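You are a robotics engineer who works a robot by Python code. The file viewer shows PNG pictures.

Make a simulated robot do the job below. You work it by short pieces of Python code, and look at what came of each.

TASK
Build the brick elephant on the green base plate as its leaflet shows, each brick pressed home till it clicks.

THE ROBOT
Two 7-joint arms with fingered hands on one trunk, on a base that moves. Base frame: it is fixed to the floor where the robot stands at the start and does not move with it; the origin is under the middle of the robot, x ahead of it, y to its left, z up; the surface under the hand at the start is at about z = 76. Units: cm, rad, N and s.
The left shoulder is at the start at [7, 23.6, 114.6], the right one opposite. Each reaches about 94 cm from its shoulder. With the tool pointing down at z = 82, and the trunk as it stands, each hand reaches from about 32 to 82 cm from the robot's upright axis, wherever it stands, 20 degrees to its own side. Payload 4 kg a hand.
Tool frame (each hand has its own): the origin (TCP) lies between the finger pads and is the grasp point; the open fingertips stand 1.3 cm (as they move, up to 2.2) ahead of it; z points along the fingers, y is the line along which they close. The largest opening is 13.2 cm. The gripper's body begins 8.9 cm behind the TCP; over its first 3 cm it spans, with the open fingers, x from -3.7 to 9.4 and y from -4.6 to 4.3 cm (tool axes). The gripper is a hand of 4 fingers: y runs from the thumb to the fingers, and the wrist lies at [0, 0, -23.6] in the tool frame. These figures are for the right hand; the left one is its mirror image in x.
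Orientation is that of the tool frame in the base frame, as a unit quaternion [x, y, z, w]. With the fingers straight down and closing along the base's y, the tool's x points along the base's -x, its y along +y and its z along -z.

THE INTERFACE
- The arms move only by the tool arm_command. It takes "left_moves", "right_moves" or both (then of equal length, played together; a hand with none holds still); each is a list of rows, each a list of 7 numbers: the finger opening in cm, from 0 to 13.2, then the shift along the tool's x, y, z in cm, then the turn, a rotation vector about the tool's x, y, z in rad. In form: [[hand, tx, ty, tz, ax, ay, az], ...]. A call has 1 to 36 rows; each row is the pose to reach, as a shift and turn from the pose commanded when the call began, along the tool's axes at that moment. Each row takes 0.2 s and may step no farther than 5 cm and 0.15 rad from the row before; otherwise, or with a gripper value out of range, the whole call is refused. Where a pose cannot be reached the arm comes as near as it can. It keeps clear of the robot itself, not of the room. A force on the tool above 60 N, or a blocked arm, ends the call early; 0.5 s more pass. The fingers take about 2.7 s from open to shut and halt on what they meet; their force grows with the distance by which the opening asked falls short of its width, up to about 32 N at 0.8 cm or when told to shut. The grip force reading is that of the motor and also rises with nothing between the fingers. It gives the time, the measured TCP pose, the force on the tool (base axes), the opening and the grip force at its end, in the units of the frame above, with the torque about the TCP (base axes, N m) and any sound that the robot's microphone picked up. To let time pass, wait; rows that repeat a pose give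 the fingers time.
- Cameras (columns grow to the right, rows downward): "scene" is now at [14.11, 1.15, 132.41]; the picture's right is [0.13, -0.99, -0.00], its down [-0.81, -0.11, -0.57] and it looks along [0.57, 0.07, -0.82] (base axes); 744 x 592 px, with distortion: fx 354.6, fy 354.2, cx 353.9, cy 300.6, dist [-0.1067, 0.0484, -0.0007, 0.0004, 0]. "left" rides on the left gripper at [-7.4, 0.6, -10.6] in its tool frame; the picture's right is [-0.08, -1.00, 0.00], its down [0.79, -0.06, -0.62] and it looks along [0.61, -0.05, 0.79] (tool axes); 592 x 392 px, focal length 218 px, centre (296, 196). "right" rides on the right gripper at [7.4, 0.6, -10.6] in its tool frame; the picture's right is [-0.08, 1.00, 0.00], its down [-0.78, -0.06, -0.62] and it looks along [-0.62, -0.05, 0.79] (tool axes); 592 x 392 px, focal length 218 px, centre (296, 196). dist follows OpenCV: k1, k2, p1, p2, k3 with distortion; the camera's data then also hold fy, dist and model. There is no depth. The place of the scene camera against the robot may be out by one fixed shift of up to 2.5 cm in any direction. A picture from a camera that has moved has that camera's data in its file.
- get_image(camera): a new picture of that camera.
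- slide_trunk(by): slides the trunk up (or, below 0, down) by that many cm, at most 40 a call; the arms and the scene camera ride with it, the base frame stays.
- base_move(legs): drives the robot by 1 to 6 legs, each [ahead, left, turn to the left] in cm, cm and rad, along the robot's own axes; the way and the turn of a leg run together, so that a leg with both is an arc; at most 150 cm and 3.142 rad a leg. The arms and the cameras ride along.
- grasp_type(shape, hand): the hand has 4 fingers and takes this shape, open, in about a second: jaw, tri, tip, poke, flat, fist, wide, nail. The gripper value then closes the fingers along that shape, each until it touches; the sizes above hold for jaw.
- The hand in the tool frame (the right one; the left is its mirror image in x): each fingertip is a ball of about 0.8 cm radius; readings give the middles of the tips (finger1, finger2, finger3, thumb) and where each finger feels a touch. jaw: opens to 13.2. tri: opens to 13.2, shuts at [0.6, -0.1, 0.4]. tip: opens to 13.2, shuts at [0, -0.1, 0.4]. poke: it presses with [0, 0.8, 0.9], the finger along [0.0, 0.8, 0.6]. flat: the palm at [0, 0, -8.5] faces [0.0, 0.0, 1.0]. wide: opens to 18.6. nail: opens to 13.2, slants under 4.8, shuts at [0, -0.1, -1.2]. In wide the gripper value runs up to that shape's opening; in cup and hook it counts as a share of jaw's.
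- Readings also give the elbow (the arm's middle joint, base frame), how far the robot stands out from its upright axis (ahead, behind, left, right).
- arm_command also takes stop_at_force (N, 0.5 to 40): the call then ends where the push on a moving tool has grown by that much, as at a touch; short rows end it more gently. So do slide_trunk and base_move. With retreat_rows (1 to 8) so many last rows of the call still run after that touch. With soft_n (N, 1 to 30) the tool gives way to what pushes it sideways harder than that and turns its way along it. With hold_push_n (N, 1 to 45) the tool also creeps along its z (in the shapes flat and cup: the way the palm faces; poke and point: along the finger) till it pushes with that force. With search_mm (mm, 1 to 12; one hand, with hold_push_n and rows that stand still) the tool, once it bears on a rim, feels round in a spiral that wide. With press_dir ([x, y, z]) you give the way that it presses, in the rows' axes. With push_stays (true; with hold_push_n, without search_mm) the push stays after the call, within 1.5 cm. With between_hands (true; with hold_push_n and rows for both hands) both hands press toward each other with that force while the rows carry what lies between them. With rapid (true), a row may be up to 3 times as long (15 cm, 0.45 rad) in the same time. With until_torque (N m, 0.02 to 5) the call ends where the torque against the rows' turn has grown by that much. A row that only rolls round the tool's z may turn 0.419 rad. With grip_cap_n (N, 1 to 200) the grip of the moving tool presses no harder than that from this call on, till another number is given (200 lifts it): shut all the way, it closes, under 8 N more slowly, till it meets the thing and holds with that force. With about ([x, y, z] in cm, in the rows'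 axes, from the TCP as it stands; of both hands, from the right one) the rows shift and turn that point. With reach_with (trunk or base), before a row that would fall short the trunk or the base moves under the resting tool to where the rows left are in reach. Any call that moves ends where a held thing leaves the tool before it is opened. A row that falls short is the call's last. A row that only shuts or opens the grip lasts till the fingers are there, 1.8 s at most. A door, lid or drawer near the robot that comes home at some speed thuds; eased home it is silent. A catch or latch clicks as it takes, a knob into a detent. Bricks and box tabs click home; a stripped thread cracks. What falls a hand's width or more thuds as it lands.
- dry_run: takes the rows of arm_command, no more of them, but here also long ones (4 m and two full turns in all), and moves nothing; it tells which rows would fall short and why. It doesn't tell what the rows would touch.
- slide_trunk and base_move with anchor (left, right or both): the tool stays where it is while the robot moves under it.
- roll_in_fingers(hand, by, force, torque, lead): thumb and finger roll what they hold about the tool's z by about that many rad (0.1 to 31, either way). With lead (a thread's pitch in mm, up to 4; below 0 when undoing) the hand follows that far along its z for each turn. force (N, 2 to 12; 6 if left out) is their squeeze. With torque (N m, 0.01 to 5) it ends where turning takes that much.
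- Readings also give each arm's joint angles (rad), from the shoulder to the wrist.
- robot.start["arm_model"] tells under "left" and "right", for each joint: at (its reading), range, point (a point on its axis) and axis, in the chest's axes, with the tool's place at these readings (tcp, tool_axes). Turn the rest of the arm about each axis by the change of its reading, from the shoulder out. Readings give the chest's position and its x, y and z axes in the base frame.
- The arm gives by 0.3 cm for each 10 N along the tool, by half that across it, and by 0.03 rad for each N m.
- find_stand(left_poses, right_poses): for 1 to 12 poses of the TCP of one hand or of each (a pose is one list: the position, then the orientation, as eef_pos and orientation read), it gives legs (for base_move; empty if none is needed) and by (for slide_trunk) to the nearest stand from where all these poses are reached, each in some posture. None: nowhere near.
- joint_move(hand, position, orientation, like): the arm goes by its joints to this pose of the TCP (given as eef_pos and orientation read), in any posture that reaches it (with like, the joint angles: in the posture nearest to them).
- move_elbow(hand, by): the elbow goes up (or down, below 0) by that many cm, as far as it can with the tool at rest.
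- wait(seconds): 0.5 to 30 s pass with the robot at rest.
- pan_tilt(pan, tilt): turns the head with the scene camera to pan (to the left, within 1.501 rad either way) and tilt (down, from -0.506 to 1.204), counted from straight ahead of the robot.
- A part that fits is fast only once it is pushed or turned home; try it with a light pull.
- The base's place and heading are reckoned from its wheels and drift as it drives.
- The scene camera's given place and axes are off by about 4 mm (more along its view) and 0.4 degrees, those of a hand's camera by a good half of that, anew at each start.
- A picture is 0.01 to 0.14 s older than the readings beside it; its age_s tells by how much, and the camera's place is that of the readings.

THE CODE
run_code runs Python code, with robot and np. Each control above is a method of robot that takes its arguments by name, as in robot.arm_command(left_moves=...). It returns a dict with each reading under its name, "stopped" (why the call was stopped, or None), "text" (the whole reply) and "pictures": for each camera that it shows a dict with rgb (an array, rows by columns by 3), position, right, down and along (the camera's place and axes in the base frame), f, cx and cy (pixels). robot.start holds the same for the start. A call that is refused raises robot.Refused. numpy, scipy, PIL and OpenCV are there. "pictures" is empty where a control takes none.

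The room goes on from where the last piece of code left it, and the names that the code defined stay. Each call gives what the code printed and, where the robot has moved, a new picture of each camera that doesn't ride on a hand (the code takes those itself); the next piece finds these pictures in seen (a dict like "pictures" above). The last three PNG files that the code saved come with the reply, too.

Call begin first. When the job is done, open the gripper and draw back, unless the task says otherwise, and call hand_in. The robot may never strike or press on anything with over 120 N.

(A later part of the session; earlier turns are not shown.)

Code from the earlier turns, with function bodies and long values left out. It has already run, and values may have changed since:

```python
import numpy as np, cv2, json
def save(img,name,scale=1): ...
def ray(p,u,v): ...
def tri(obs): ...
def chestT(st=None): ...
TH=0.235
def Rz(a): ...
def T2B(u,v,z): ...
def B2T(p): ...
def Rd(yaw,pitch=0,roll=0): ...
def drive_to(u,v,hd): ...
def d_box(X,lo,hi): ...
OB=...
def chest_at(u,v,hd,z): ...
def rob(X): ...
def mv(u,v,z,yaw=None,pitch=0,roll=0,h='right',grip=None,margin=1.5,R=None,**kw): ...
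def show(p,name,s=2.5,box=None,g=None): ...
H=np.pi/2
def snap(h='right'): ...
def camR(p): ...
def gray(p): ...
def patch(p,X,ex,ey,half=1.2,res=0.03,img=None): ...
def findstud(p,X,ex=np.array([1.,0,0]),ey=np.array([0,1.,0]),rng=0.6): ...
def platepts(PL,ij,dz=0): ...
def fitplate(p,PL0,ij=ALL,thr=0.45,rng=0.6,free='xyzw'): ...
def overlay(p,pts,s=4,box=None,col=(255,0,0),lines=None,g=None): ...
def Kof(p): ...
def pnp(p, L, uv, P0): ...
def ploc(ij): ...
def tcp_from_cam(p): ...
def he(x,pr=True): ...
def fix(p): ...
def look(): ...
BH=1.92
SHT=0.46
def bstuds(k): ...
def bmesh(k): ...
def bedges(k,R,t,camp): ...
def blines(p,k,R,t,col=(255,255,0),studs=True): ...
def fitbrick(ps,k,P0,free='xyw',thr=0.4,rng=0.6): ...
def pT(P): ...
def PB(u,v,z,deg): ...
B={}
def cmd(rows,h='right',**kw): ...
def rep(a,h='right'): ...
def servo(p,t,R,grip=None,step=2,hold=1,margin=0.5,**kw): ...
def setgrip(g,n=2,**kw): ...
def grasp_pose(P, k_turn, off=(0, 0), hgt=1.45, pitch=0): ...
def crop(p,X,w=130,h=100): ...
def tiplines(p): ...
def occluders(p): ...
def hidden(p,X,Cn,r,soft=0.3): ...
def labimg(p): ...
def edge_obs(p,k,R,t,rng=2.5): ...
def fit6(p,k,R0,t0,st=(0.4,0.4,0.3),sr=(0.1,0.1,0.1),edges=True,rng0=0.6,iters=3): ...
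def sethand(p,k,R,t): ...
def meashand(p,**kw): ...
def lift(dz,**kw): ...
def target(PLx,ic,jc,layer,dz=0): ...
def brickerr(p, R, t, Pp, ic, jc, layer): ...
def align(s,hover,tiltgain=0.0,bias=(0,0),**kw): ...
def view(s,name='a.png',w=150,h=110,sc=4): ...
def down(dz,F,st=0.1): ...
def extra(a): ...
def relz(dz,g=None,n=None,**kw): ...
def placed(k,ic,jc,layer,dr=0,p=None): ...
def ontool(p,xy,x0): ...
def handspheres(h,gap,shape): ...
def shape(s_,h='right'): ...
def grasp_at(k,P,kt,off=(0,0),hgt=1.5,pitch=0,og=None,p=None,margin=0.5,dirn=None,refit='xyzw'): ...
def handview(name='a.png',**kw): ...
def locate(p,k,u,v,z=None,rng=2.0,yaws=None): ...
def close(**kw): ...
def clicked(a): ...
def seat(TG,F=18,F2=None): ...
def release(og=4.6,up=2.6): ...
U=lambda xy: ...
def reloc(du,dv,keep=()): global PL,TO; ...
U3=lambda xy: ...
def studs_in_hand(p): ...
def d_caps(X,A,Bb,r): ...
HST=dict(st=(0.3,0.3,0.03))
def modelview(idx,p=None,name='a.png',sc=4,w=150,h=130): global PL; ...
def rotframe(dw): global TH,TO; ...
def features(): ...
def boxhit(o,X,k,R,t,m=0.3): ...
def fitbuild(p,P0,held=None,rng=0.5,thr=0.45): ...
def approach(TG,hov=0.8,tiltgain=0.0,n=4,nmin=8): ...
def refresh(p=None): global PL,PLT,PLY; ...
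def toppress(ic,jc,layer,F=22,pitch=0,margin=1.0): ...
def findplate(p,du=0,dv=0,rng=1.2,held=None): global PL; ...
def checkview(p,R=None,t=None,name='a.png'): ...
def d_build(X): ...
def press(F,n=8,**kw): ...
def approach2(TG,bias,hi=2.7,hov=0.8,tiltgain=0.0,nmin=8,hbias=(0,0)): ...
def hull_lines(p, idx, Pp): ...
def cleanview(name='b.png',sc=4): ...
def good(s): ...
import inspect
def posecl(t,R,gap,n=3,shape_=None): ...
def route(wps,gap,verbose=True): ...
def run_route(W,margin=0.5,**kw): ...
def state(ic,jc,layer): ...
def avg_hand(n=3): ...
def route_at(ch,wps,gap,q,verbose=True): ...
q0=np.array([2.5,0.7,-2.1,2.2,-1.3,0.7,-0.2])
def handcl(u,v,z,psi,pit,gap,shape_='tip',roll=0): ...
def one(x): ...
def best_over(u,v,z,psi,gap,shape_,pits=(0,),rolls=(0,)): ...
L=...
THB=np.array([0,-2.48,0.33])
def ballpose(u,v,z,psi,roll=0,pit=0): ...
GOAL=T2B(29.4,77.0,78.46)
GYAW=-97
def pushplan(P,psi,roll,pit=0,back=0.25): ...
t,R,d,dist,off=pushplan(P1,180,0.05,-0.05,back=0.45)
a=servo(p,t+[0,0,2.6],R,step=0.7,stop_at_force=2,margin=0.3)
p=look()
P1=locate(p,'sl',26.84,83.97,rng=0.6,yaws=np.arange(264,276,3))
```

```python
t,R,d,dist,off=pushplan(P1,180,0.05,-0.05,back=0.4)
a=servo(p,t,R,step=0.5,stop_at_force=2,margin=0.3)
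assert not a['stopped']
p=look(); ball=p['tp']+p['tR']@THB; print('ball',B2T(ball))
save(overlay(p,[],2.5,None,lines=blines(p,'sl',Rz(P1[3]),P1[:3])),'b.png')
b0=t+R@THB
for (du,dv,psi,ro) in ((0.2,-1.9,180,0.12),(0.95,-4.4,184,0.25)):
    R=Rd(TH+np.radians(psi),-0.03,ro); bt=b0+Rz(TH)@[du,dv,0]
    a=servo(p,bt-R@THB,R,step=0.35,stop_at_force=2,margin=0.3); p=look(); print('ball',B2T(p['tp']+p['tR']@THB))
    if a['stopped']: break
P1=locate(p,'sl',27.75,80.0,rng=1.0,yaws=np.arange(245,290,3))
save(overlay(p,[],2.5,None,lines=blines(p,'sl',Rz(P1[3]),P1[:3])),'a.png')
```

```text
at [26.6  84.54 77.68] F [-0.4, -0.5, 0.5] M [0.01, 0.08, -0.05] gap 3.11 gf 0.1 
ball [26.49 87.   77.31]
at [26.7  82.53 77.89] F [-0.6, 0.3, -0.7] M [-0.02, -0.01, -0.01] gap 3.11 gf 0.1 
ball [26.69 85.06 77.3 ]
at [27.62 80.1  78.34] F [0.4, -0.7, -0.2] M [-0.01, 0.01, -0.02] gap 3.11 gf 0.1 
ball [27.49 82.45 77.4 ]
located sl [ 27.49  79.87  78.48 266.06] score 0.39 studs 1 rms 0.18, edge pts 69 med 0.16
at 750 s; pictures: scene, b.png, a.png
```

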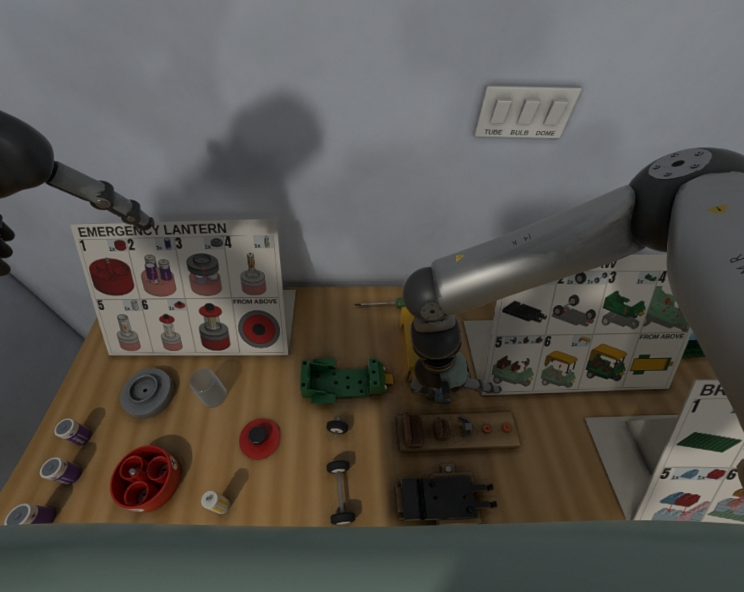

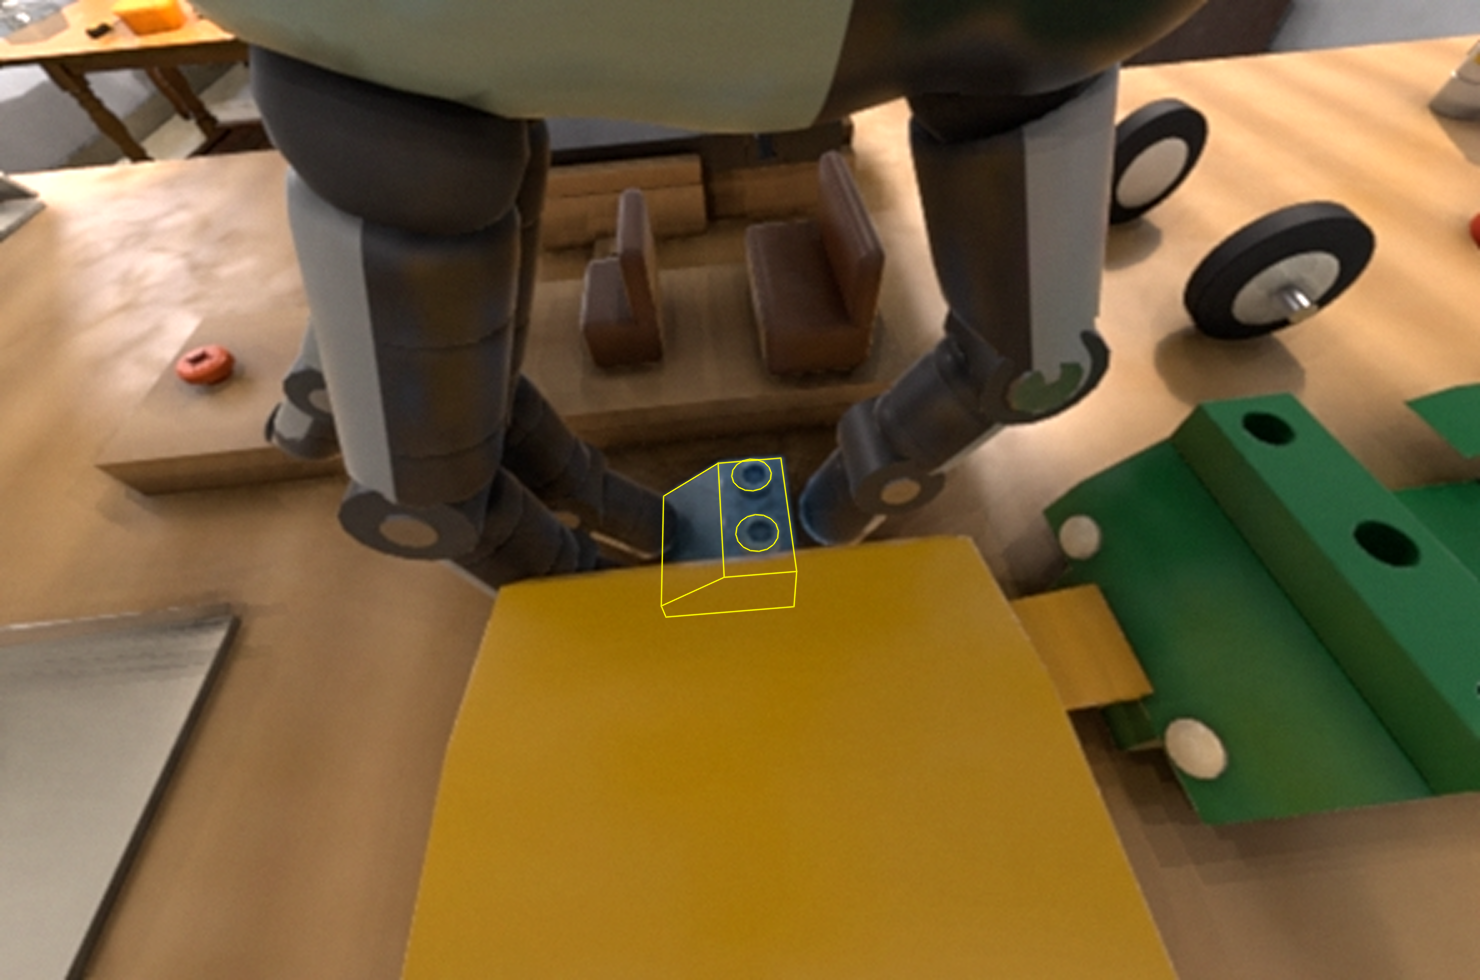

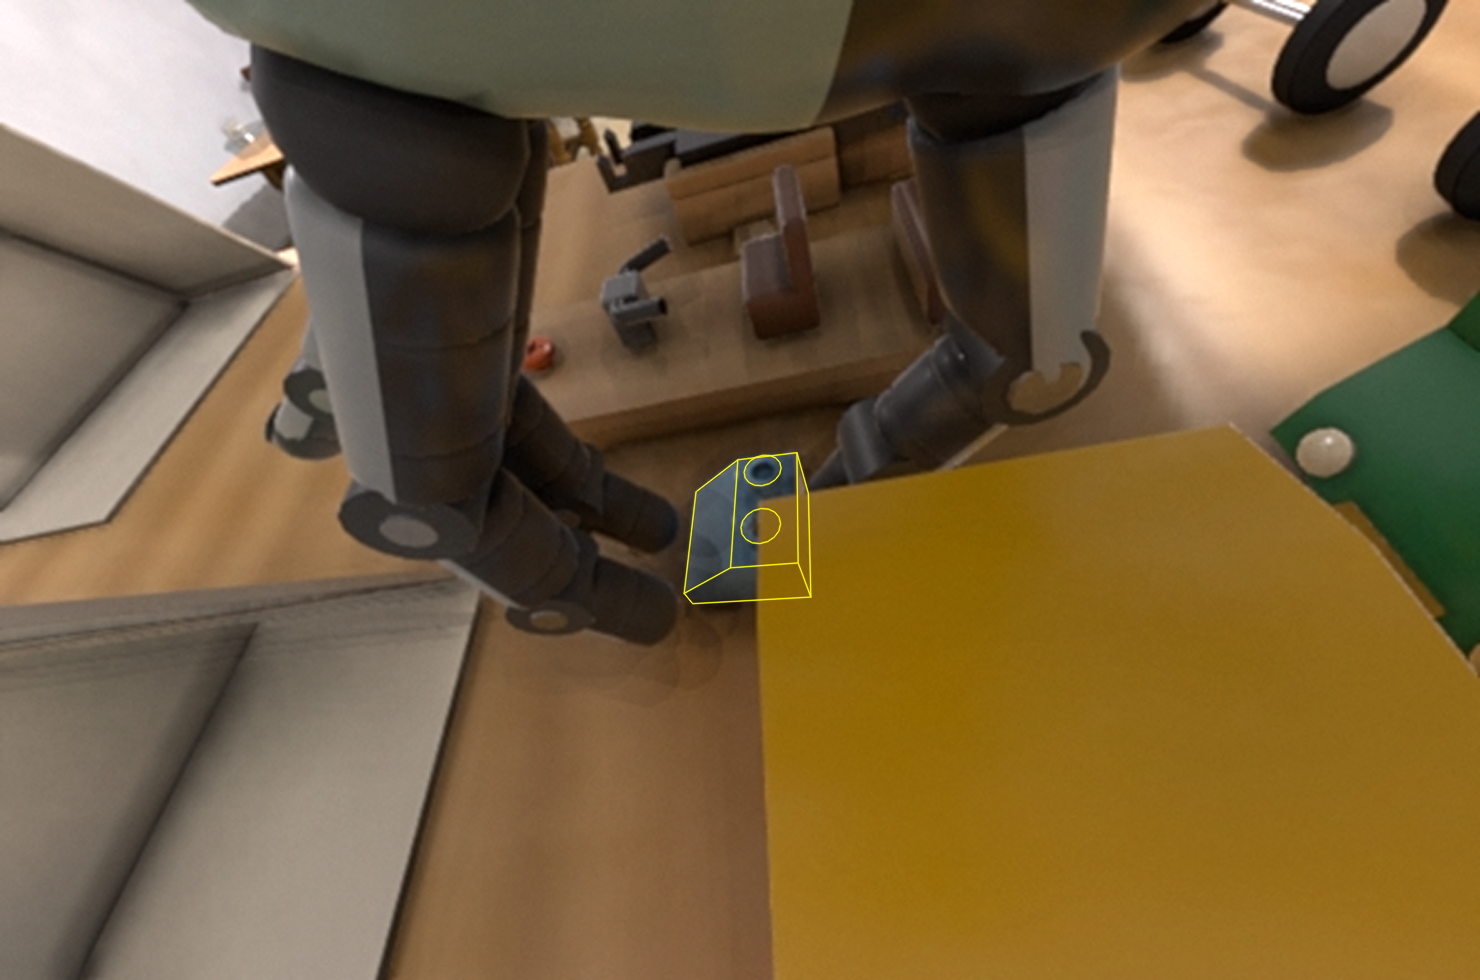

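```python
def stroke(P,psi,ro,L,pit=0):
    global p
    t,R,d,dist,off=pushplan(P,psi,ro,pit,back=0.25); L=min(L,dist); print('off %.2f dist %.2f'%(off,dist),'dir',np.degrees(np.arctan2(d[1],d[0])-TH))
    ex=Rz(P[3])@[1,0,0]
    a=servo(p,p['tp']-ex*0.25,p['tR'],step=0.35,stop_at_force=2,margin=0.3); p=look()
    a=servo(p,t,R,step=0.5,stop_at_force=2,margin=0.3); p=look()
    if a['stopped']: raise RuntimeError('touch')
    a=servo(p,t+ex*0.25+d*L,R,step=0.35,stop_at_force=2,margin=0.3); p=look()
    if a['stopped']: raise RuntimeError('touch')
    e=B2T(P[:3]+d*L); y=pT(P)[3]
    return locate(p,'sl',e[0],e[1],rng=0.9,yaws=np.arange(y-18,y+18,3))
P1=stroke(P1,188,0.28,1.8)
save(overlay(p,[],2.5,None,lines=blines(p,'sl',Rz(P1[3]),P1[:3])),'a.png')
```

```text
off -0.96 dist 3.45 dir -56.33624940080293
at [27.65 80.32 78.26] F [-1.2, 0.0, -0.1] M [0.01, 0.0, 0.0] gap 3.11 gf 0.1 
at [27.24 80.35 78.22] F [0.6, -0.2, 0.1] M [-0.03, -0.02, 0.02] gap 3.11 gf 0.1 
at [28.21 78.52 78.44] F [0.7, -0.1, -0.4] M [-0.03, -0.02, 0.0] gap 3.11 gf 0.2 
located sl [ 28.05  78.18  78.42 267.13] score 0.69 studs 2 rms 0.15, edge pts 94 med 0.18
at 754 s; pictures: scene, a.png
```

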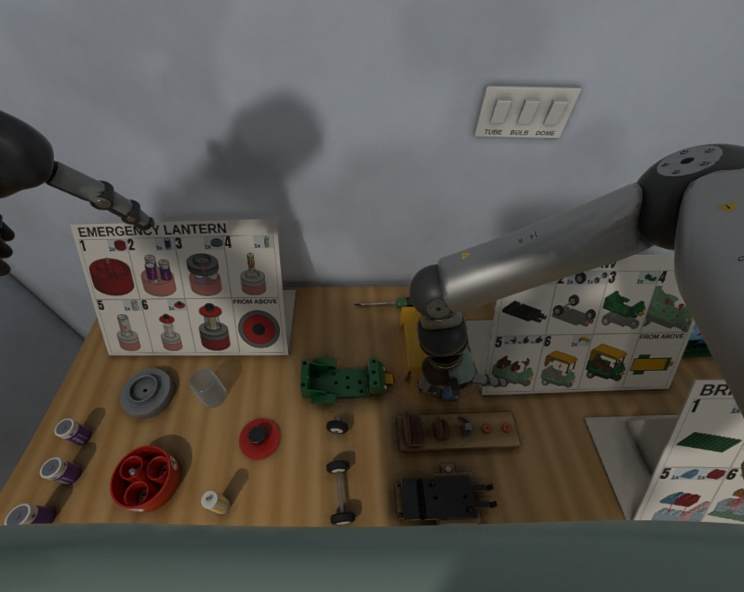

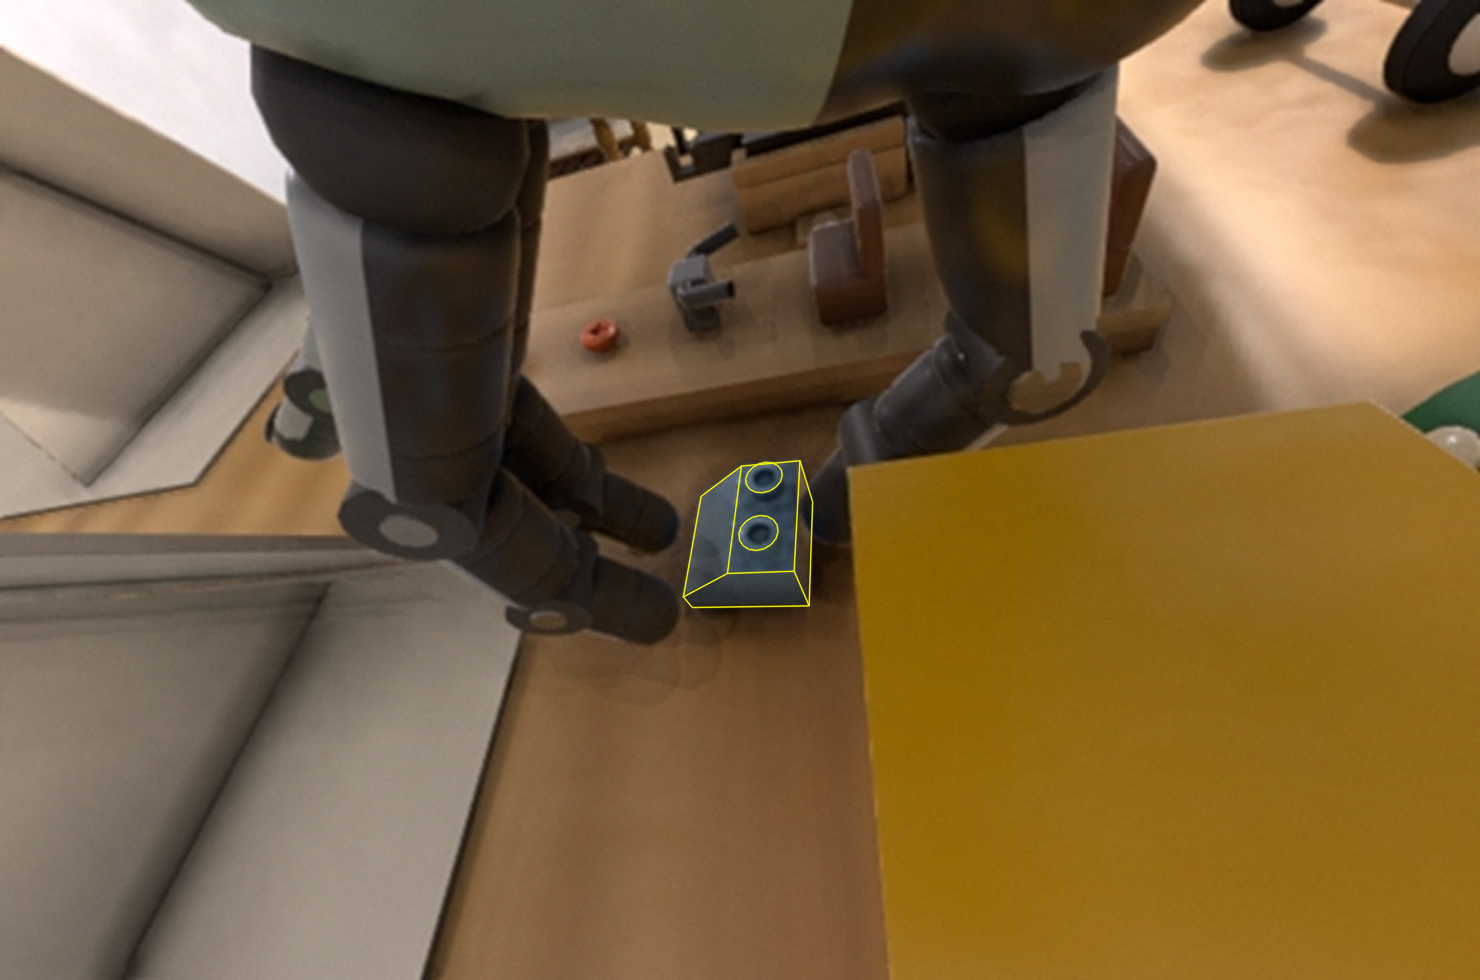

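```python
GOAL=T2B(28.5,77.0,78.46); GYAW=-101
P1=stroke(P1,188,0.33,1.3)
save(overlay(p,[],2.5,None,lines=blines(p,'sl',Rz(P1[3]),P1[:3])),'a.png')
for pit in (0,-0.1,-0.2):
    for ro in (0,-0.05):
        t,R=grasp_pose(P1,0,(-0.25,-0.0),1.45,pit); tt=B2T(t)
        print(pit,ro,tt,handcl(tt[0]+0.15,tt[1],tt[2],pT(P1)[3],pit,4.1,'tip',ro))
```

```text
off -0.38 dist 1.26 dir -69.11634890978084
at [28.19 78.89 78.36] F [-0.1, -0.1, -0.4] M [0.02, 0.0, 0.04] gap 3.11 gf 0.0 
at [28.05 78.7  78.33] F [0.8, 0.0, 0.4] M [0.01, -0.02, 0.01] gap 3.11 gf 0.1 
at [28.68 77.43 78.44] F [0.1, 0.3, 1.2] M [-0.02, -0.02, 0.0] gap 3.11 gf 0.0 
located sl [ 28.21  76.98  78.49 265.93] score 0.65 studs 2 rms 0.14, edge pts 104 med 0.16
0 0 [28.3  77.22 77.96] (0.55, 'tray')
0 -0.05 [28.3  77.22 77.96] (0.88, 'tray')
-0.1 0 [28.3  77.18 77.95] (0.51, 'tray')
-0.1 -0.05 [28.3  77.18 77.95] (0.84, 'tray')
-0.2 0 [28.3  77.14 77.95] (0.44, 'tray')
-0.2 -0.05 [28.3  77.14 77.95] (0.77, 'tray')
at 757 s; pictures: scene, a.png
```

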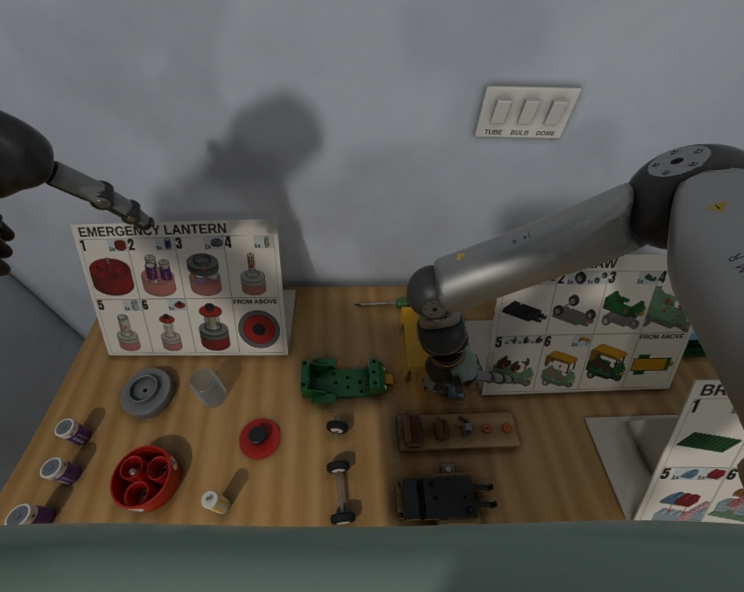

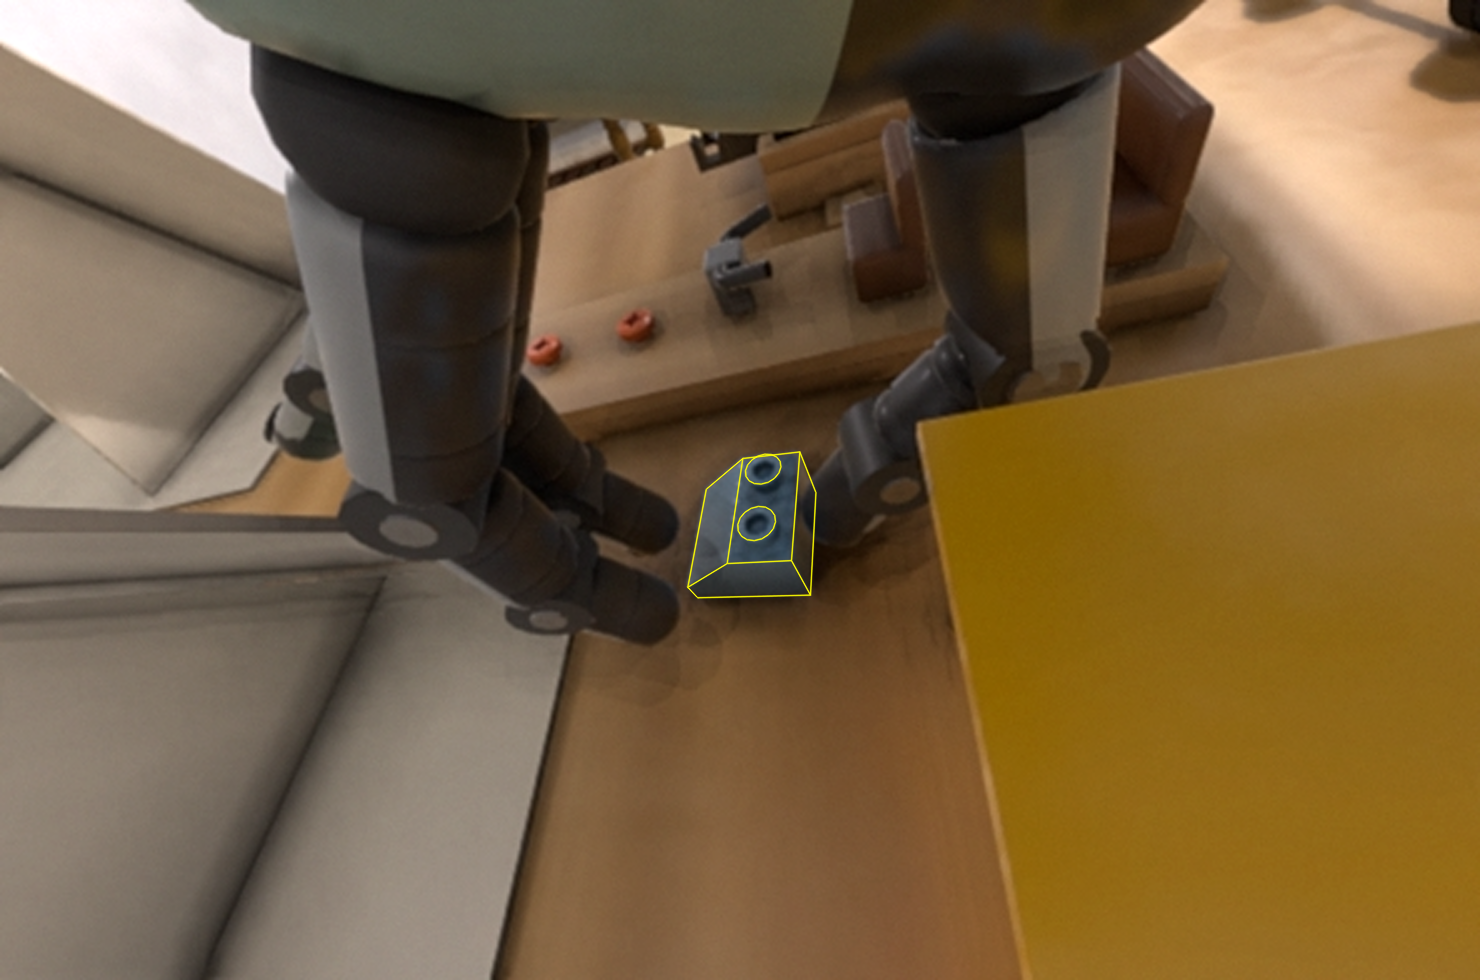

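```python
B['s1']=P1.copy()
a=servo(p,p['tp']+Rz(TH)@[-0.4,0.35,0.1],p['tR'],step=0.35,stop_at_force=2,margin=0.3); p=look()
a=servo(p,p['tp']+Rz(TH)@[-0.5,0.3,3],p['tR'],step=0.7,stop_at_force=2,margin=0.3); p=look()
mv(27,81,90,np.radians(185),0,0.2,margin=0.8); mv(26,84,98,np.radians(170))
shape('tip'); setgrip(4.1,2)
W=[(26,86,98,90),(27,86,98,0),(27,84,96,-90,-0.05),(28.3,78.5,87,-94,-0.05),(28.4,77.2,81,-94,-0.05),(28.45,77.2,78,-94,-0.05)]
route(W,4.1)
ch=chest_at(-13,42,0,chestT()[1][2])
route_at(ch,[(28,22,117,90),(28,22,117,0),(28,22,115,-86,-0.05),(38,14,112,-86,-0.05),(40,12,92,-86,-0.05),(40,12,84,-86,-0.05)],3,q0);
```

```text
at [28.25 77.67 78.59] F [0.0, -0.3, 0.5] M [-0.01, -0.03, 0.0] gap 3.11 gf 0.0 
at [27.79 77.92 81.46] F [0.1, 0.8, -0.5] M [0.0, 0.02, 0.02] gap 3.11 gf 0.0 
at [26.97 81.04 90.09] err 0.10 0.004 F [0.7, -0.5, -0.4] gap 3.11 gf 0.1 clr (2.0, 'canopy', 'hand') q [ 1.86  0.41 -2.13  2.1  -1.25 -0.   -1.61]
at [25.88 84.09 97.89] err 0.19 0.010 F [0.2, 0.4, -0.4] gap 3.11 gf 0.0 clr (8.1, 'tray', 'hand') q [ 1.98  0.57 -1.98  2.22 -1.23  0.16 -1.35]
at [25.82 84.02 97.93] F [0.4, 0.6, 0.1] M [0.0, -0.01, 0.0] gap 4.23 gf 0.1 
(26, 86, 98, 90) (11.7, 'rickcard', 'hand', 0.06) 0.01 [ 1.9   0.54 -1.89  2.19 -1.29  0.15  0.05]
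(27, 86, 98, 0) (13.4, 'rickcard', 'hand', 0.58) 0.01 [ 1.84  0.55 -1.81  2.15 -1.36  0.14  1.58]
(27, 84, 96, -90, -0.05) (9.2, 'rickcard', 'hand', 1.0) 1.04 [ 1.7   0.7  -1.73  2.13 -1.39  0.07  2.98]
(28.3, 78.5, 87, -94, -0.05) (3.2, 'rickcard', 'hand', 1.0) 0.72 [ 1.5   0.8  -1.78  2.05 -1.31 -0.15  2.87]
(28.4, 77.2, 81, -94, -0.05) (1.5, 'canopy', 'hand', 0.75) 0.0 [ 1.39  0.81 -1.84  1.95 -1.19 -0.24  2.75]
(28.45, 77.2, 78, -94, -0.05) (0.5, 'tray', 'hand', 1.0) 0.0 [ 1.34  0.78 -1.86  1.89 -1.13 -0.27  2.7 ]
(28, 22, 117, 0) (14.0, 'elcard', 'hand', 0.05, (18.1, 'rickcard', 'hand')) 0.01 [ 2.49  0.73 -2.    2.17 -1.39  0.68  1.35]
(28, 22, 115, -86, -0.05) (12.8, 'elcard', 'hand', 1.0, (13.2, 'rickcard', 'hand')) 0.0 [ 2.4   0.8  -1.94  2.2  -1.4   0.62  2.86]
(38, 14, 112, -86, -0.05) (10.1, 'wall', 'hand', 1.0, (16.2, 'rickcard', 'hand')) 0.0 [ 2.31  0.79 -2.13  1.82 -1.42  0.52  2.43]
(40, 12, 92, -86, -0.05) (6.0, 'build', 'hand', 1.0, (8.1, 'wall', 'hand')) 0.0 [ 1.93  0.8  -2.25  1.74 -1.09  0.21  2.4 ]
(40, 12, 84, -86, -0.05) (-0.1, 'build', 'hand', 1.0, (8.1, 'wall', 'hand')) 0.0 [ 1.77  0.76 -2.29  1.65 -0.95  0.13  2.38]
at 766 s; pictures: scene
```

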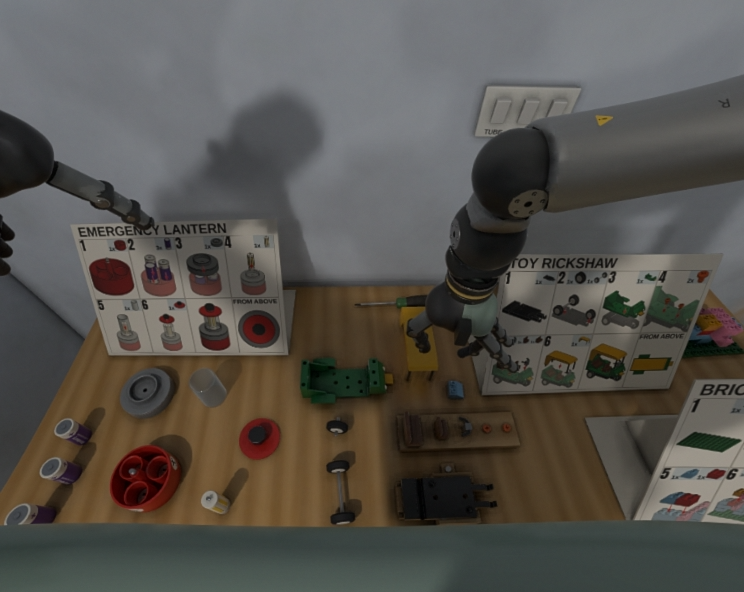

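```python
W=[(26,86,98,90),(27,86,98,0),(27.5,82,93,-65,-0.05),(28.3,78.5,86,-86,-0.05),(28.4,77.2,81.2,-94,-0.05)]
cs=route(W,4.2)
assert min(c[0] for c in cs)>1.2
run_route(W[:3]); run_route(W[3:],margin=1.0,step=1.5,stop_at_force=3)
p=look(); P1=locate(p,'sl',28.2,77.0,rng=0.8,yaws=np.arange(258,276,3))
L=[(np.array([T2B(22.9,v,78) for v in np.linspace(66.3,80,10)]),(255,0,0)),(np.array([T2B(21.6,74.5,81.8),T2B(21.6,80,81.8)]),(255,0,255))]
save(overlay(p,[],2.5,None,lines=L+blines(p,'sl',Rz(P1[3]),P1[:3])),'a.png')
```

```text
(26, 86, 98, 90) (11.7, 'rickcard', 'hand', 0.06) 0.01 [ 1.9   0.54 -1.89  2.19 -1.29  0.15  0.05]
(27, 86, 98, 0) (13.4, 'rickcard', 'hand', 0.53) 0.01 [ 1.84  0.55 -1.81  2.15 -1.36  0.14  1.58]
(27.5, 82, 93, -65, -0.05) (9.3, 'canopy', 'hand', 1.0) 0.0 [ 1.7   0.7  -1.83  2.12 -1.33  0.02  2.54]
(28.3, 78.5, 86, -86, -0.05) (3.1, 'canopy', 'hand', 1.0) 0.0 [ 1.56  0.78 -1.89  2.04 -1.23 -0.13  2.73]
(28.4, 77.2, 81.2, -94, -0.05) (1.1, 'canopy', 'hand', 0.67) 0.0 [ 1.46  0.79 -1.93  1.96 -1.14 -0.21  2.77]
Traceback (most recent call last):
  File "code129", line 3, in <module>
    assert min(c[0] for c in cs)>1.2
           ^^^^^^^^^^^^^^^^^^^^^^^^^
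AssertionError
at 766 s; pictures: none, as the robot has not moved
```

```python
W=[(26,86,98,90),(27,86,98,0),(27.5,82,93,-65,-0.05),(28.3,77.6,86,-89,-0.05),(28.4,77.1,81.2,-94,-0.05)]
cs=route(W,4.2)
assert min(c[0] for c in cs)>1.0
run_route(W[:3]); run_route(W[3:],margin=1.0,step=1.5,stop_at_force=3)
p=look(); P1=locate(p,'sl',28.2,77.0,rng=0.8,yaws=np.arange(258,276,3))
L=[(np.array([T2B(22.9,v,78) for v in np.linspace(66.3,80,10)]),(255,0,0)),(np.array([T2B(21.6,74.5,81.8),T2B(21.6,80,81.8)]),(255,0,255))]
save(overlay(p,[],2.5,None,lines=L+blines(p,'sl',Rz(P1[3]),P1[:3])),'a.png')
```

```text
(26, 86, 98, 90) (11.7, 'rickcard', 'hand', 0.06) 0.01 [ 1.9   0.54 -1.89  2.19 -1.29  0.15  0.05]
(27, 86, 98, 0) (13.4, 'rickcard', 'hand', 0.53) 0.01 [ 1.84  0.55 -1.81  2.15 -1.36  0.14  1.58]
(27.5, 82, 93, -65, -0.05) (9.3, 'canopy', 'hand', 1.0) 0.0 [ 1.7   0.7  -1.83  2.12 -1.33  0.02  2.54]
(28.3, 77.6, 86, -89, -0.05) (2.9, 'rickcard', 'hand', 1.0) 0.0 [ 1.56  0.81 -1.9   2.04 -1.23 -0.14  2.76]
(28.4, 77.1, 81.2, -94, -0.05) (1.5, 'canopy', 'hand', 0.67) 0.0 [ 1.46  0.79 -1.93  1.96 -1.14 -0.21  2.77]
at [26.03 86.09 97.94] err 0.11 0.003 F [0.2, 0.0, -0.5] gap 4.23 gf 0.0 clr (11.7, 'rickcard', 'hand') q [ 1.95  0.53 -1.94  2.2  -1.25  0.16  0.06]
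at [27.14 85.75 98.09] err 0.30 0.005 F [0.0, 0.6, -0.2] gap 4.23 gf 0.2 clr (13.4, 'rickcard', 'hand') q [ 1.96  0.52 -1.96  2.17 -1.22  0.18  1.61]
at [27.47 82.08 93.06] err 0.10 0.005 F [0.1, -1.3, -0.4] gap 4.23 gf 0.1 clr (9.3, 'canopy', 'hand') q [ 1.83  0.66 -2.    2.14 -1.2   0.05  2.58]
at [28.4  77.72 86.02] err 0.15 0.006 F [0.4, -0.3, 0.3] gap 4.23 gf 0.0 clr (2.9, 'rickcard', 'hand') q [ 1.67  0.78 -2.05  2.06 -1.12 -0.11  2.78]
at [28.23 77.17 81.04] err 0.25 0.005 F [0.3, -0.1, -0.3] gap 4.23 gf 0.1 clr (1.5, 'canopy', 'hand') q [ 1.56  0.76 -2.07  1.98 -1.06 -0.19  2.81]
located sl [ 28.28  76.96  78.46 266.2 ] score 0.67 studs 2 rms 0.08, edge pts 108 med 0.11
at 781 s; pictures: scene, a.png
```

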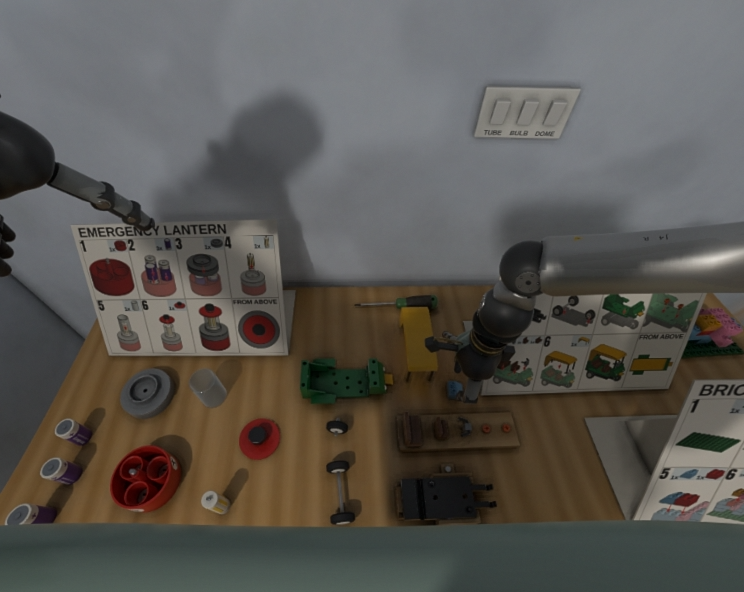

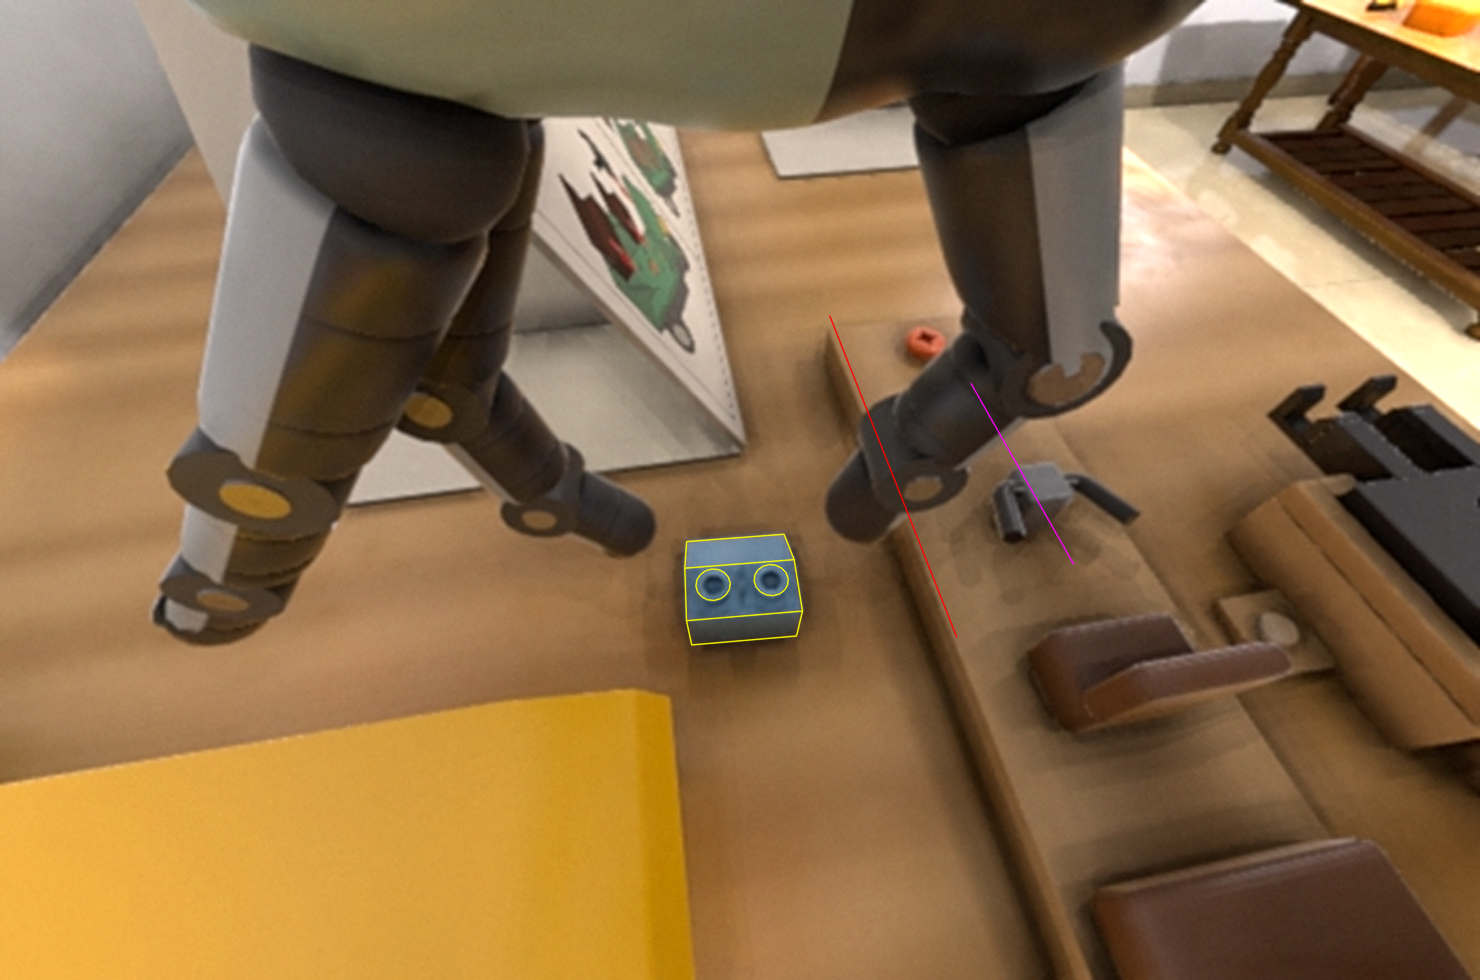

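```python
pA=p
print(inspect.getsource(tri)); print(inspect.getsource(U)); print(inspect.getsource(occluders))
mv(27,80,87,np.radians(-70),-0.05,margin=1.0,step=1.5,stop_at_force=3)
pB=look(); show(pB,'a.png')
```

```text
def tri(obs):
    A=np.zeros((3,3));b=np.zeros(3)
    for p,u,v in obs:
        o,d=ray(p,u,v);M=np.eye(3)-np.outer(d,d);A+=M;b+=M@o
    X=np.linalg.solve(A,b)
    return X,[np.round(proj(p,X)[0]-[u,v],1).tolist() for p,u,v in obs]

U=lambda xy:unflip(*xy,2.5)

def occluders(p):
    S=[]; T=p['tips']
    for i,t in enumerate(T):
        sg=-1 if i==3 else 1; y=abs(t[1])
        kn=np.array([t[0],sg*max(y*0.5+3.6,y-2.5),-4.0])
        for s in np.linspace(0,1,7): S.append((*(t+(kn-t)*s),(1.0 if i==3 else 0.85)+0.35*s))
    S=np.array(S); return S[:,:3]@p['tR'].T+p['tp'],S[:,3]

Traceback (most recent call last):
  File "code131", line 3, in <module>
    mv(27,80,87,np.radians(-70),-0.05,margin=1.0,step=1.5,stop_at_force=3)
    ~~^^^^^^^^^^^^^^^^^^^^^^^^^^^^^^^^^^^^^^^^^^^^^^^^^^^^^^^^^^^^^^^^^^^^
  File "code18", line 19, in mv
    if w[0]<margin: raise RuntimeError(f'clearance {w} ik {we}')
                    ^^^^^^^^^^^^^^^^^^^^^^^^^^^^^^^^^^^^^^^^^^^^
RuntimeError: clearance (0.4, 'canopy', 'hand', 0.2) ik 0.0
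at 781 s; pictures: none, as the robot has not moved
```

```python
mv(28.3,77.3,86,np.radians(-92),-0.05,margin=1.0,step=1.5,stop_at_force=3)
mv(25.5,78.5,87,np.radians(-85),-0.05,margin=1.0,step=1.5,stop_at_force=3)
pB=look(); show(pB,'a.png')
```

```text
at [28.35 77.26 86.01] err 0.06 0.005 F [-0.4, 0.0, -0.2] gap 4.23 gf 0.1 clr (1.7, 'canopy', 'hand') q [ 1.65  0.79 -2.01  2.05 -1.15 -0.11  2.82]
at [25.56 78.56 87.13] err 0.15 0.005 F [-0.5, -0.2, 0.5] gap 4.23 gf 0.0 clr (3.3, 'rickcard', 'hand') q [ 1.66  0.8  -2.    2.16 -1.18 -0.14  2.81]
at 785 s; pictures: scene, a.png
```

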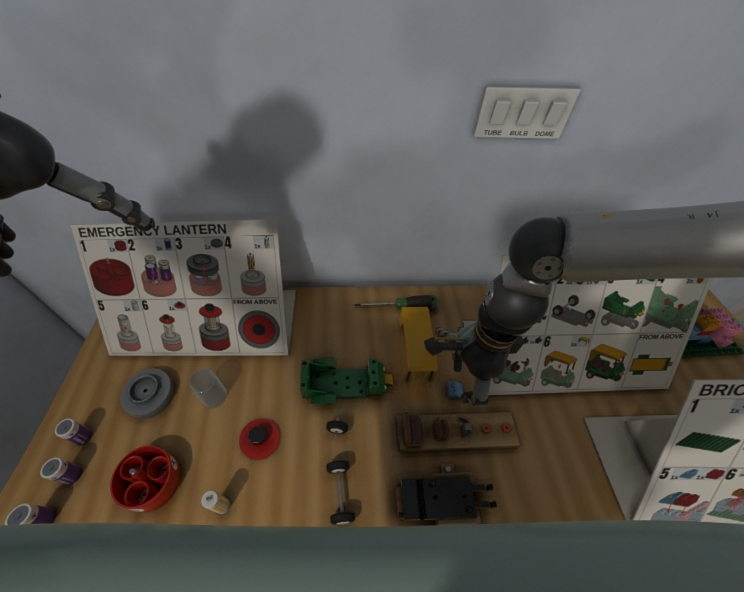

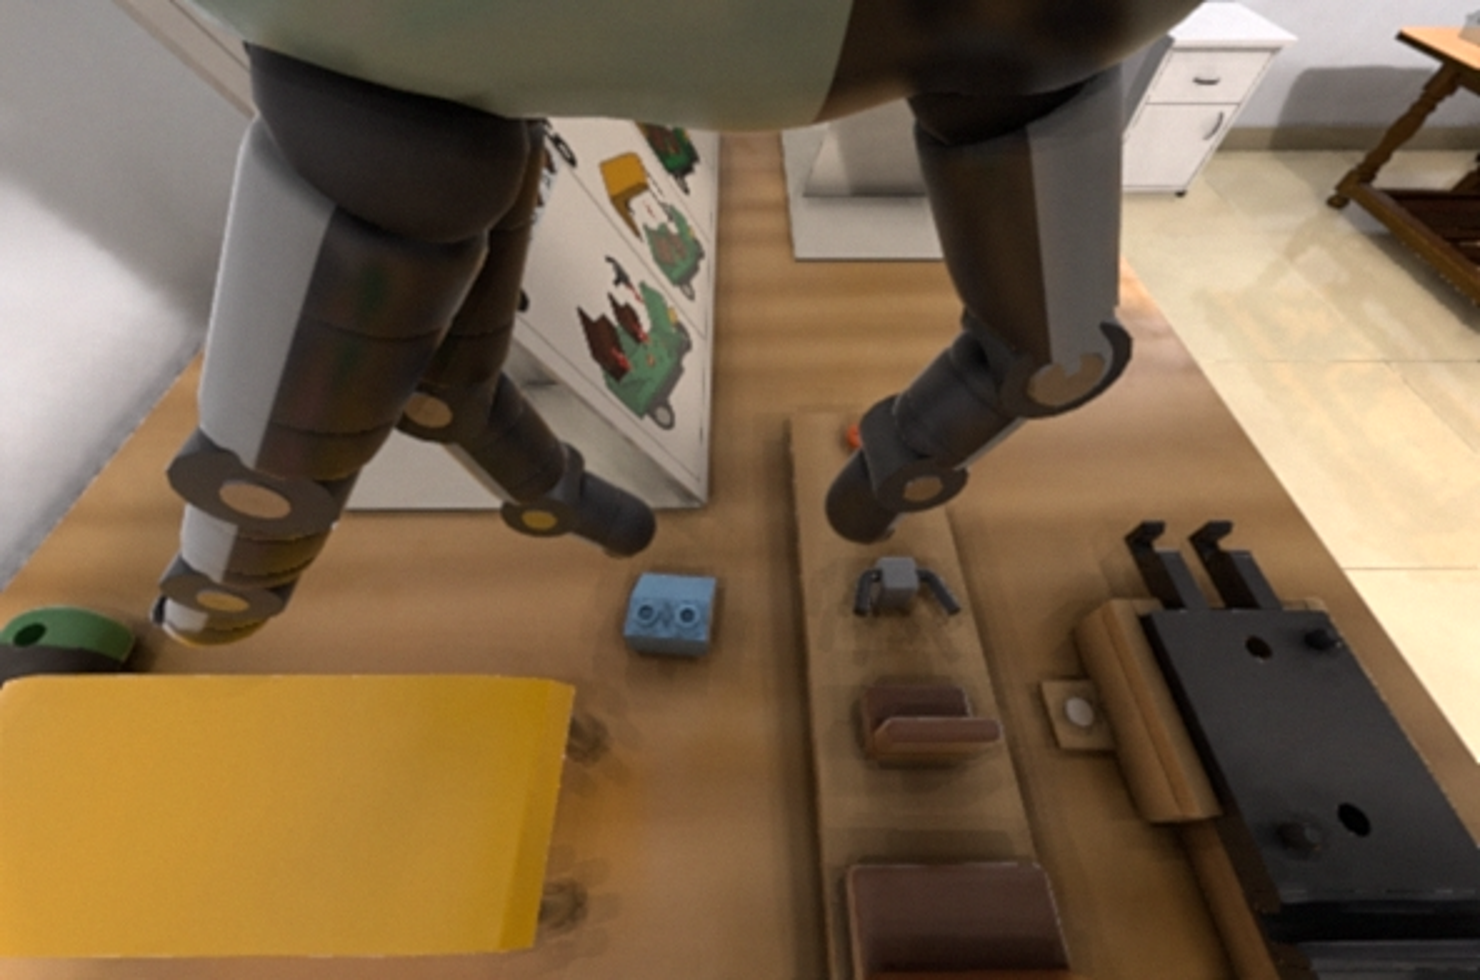

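```python
for a_,b_ in (((1015,533),(860,610)),((1131,516),(953,608)),((1040,477),(899,570))):
    X,e=tri([(pA,*U(a_)),(pB,*U(b_))]); print(B2T(X),e)
# thumb knuckle: ray through its disc centre, cut with the plane x=+1.1 (tool)
def ontoolx(p,xy,x):
    o,d=ray(p,*U(xy)); o=p['tR'].T@(o-p['tp']); d=p['tR'].T@d; return o+d*(x-o[0])/d[0]
print('knuckle',ontoolx(pA,(1066,378),1.1),'outer rim',ontoolx(pA,(1130,350),1.1),'dip',ontoolx(pA,(922,488),0.95))
```

```text
[21.12 78.1  79.76] [[-0.1, -0.2], [0.0, 0.1]]
[17.75 78.01 79.69] [[0.1, 0.3], [-0.1, -0.2]]
[19.38 76.33 79.45] [[-0.3, -0.5], [0.1, 0.4]]
knuckle [ 1.1  -5.42 -4.55] outer rim [ 1.1  -6.23 -5.07] dip [ 0.95 -3.79 -1.52]
at 785 s; pictures: none, as the robot has not moved
```

```python
OB['tray']=lambda X:np.minimum(np.minimum(d_box(X,[15.5,66.3,76],[22.9,89.2,78]),d_box(X,[16.5,84.5,76],[22.3,88.3,83])),np.minimum(d_box(X,[17,79.8,76],[21.6,82.6,81.8]),d_box(X,[17,75,76],[21.6,78.6,80.3])))
run_route([(28.3,77.3,86,-92,-0.05),(28.3,77.1,81.2,-94,-0.05)],margin=1.0,step=1.5,stop_at_force=3)
p=look(); P1=locate(p,'sl',28.25,77.0,rng=0.8,yaws=np.arange(258,276,3))
p,Rb,tb=grasp_at('sl',P1,0,off=(-0.2,0),hgt=1.45,pitch=-0.05,og=4.3,p=p,dirn=0,margin=0.5)
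a=close(grip_cap_n=200)
assert a['right_gripper_force']>25 and 2.4<a['right_finger_gap']<3.3
handview(None,**HST)
lift(1.5)
im=handview('a.png',**HST)
```

```text
at [28.22 77.27 85.85] err 0.17 0.005 F [0.4, -0.1, 0.0] gap 4.23 gf 0.2 clr (2.2, 'rickcard', 'hand') q [ 1.63  0.8  -2.    2.06 -1.16 -0.13  2.82]
at [28.23 77.11 81.38] err 0.19 0.007 F [-0.5, 0.6, -0.7] gap 4.23 gf 0.1 clr (1.7, 'canopy', 'hand') q [ 1.53  0.77 -2.02  1.98 -1.1  -0.2   2.8 ]
located sl [ 28.31  76.94  78.48 266.23] score 0.70 studs 2 rms 0.11, edge pts 106 med 0.11
at [28.46 77.12 79.6 ] F [0.1, -0.3, 0.7] M [0.03, -0.05, 0.01] gap 4.4 gf 0.1 
brick [ 28.31  76.97  78.51 266.06] studs 2 rms 0.14, edge pts 106 med 0.09
at [28.39 77.24 77.95] F [-0.2, -0.2, -0.9] M [0.0, 0.02, 0.06] gap 4.4 gf 0.0 
pinch point in brick frame [-0.3   0.01  1.48] studs 2 rms 0.15, edge pts 99 med 0.08
at [28.38 77.24 77.95] F [1.0, 0.1, 0.6] M [-0.03, 0.01, 0.01] gap 2.89 gf 31.7 
at [28.38 77.24 77.95] F [-0.5, -0.4, -0.6] M [0.0, -0.02, 0.03] gap 2.89 gf 31.9 
at [28.38 77.24 77.95] F [-0.6, -0.9, 0.3] M [0.01, 0.01, -0.04] gap 2.89 gf 32.0 
at [28.38 77.24 77.95] F [-1.1, -0.1, 0.4] M [0.01, 0.0, -0.03] gap 2.89 gf 32.0 
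  touch [None, [-0.04, 1.63, 0.41], None, [0.01, -1.63, 0.24]] tips [[2.26, 8.64, -0.04], [-0.01, 2.01, 0.39], [-2.28, 8.38, 0.07], [0.02, -2.26, 0.24]]
in hand [-0.27  0.03 -0.59] moved [-0.03  0.12 -0.07] turned deg [ 0.72 -0.53 -0.06] studs 2 rms 0.06, edge pts 85 med 0.14
  tilt of brick deg 1.4
at [28.4  77.17 79.45] F [-0.5, 0.4, -0.3] M [-0.01, 0.04, -0.01] gap 2.89 gf 32.6 
in hand [-0.25  0.03 -0.62] moved [ 0.02  0.   -0.03] turned deg [ 0.04  0.19 -0.01] studs 2 rms 0.14, edge pts 93 med 0.14
  tilt of brick deg 1.2
at 795 s; pictures: scene, a.png
```

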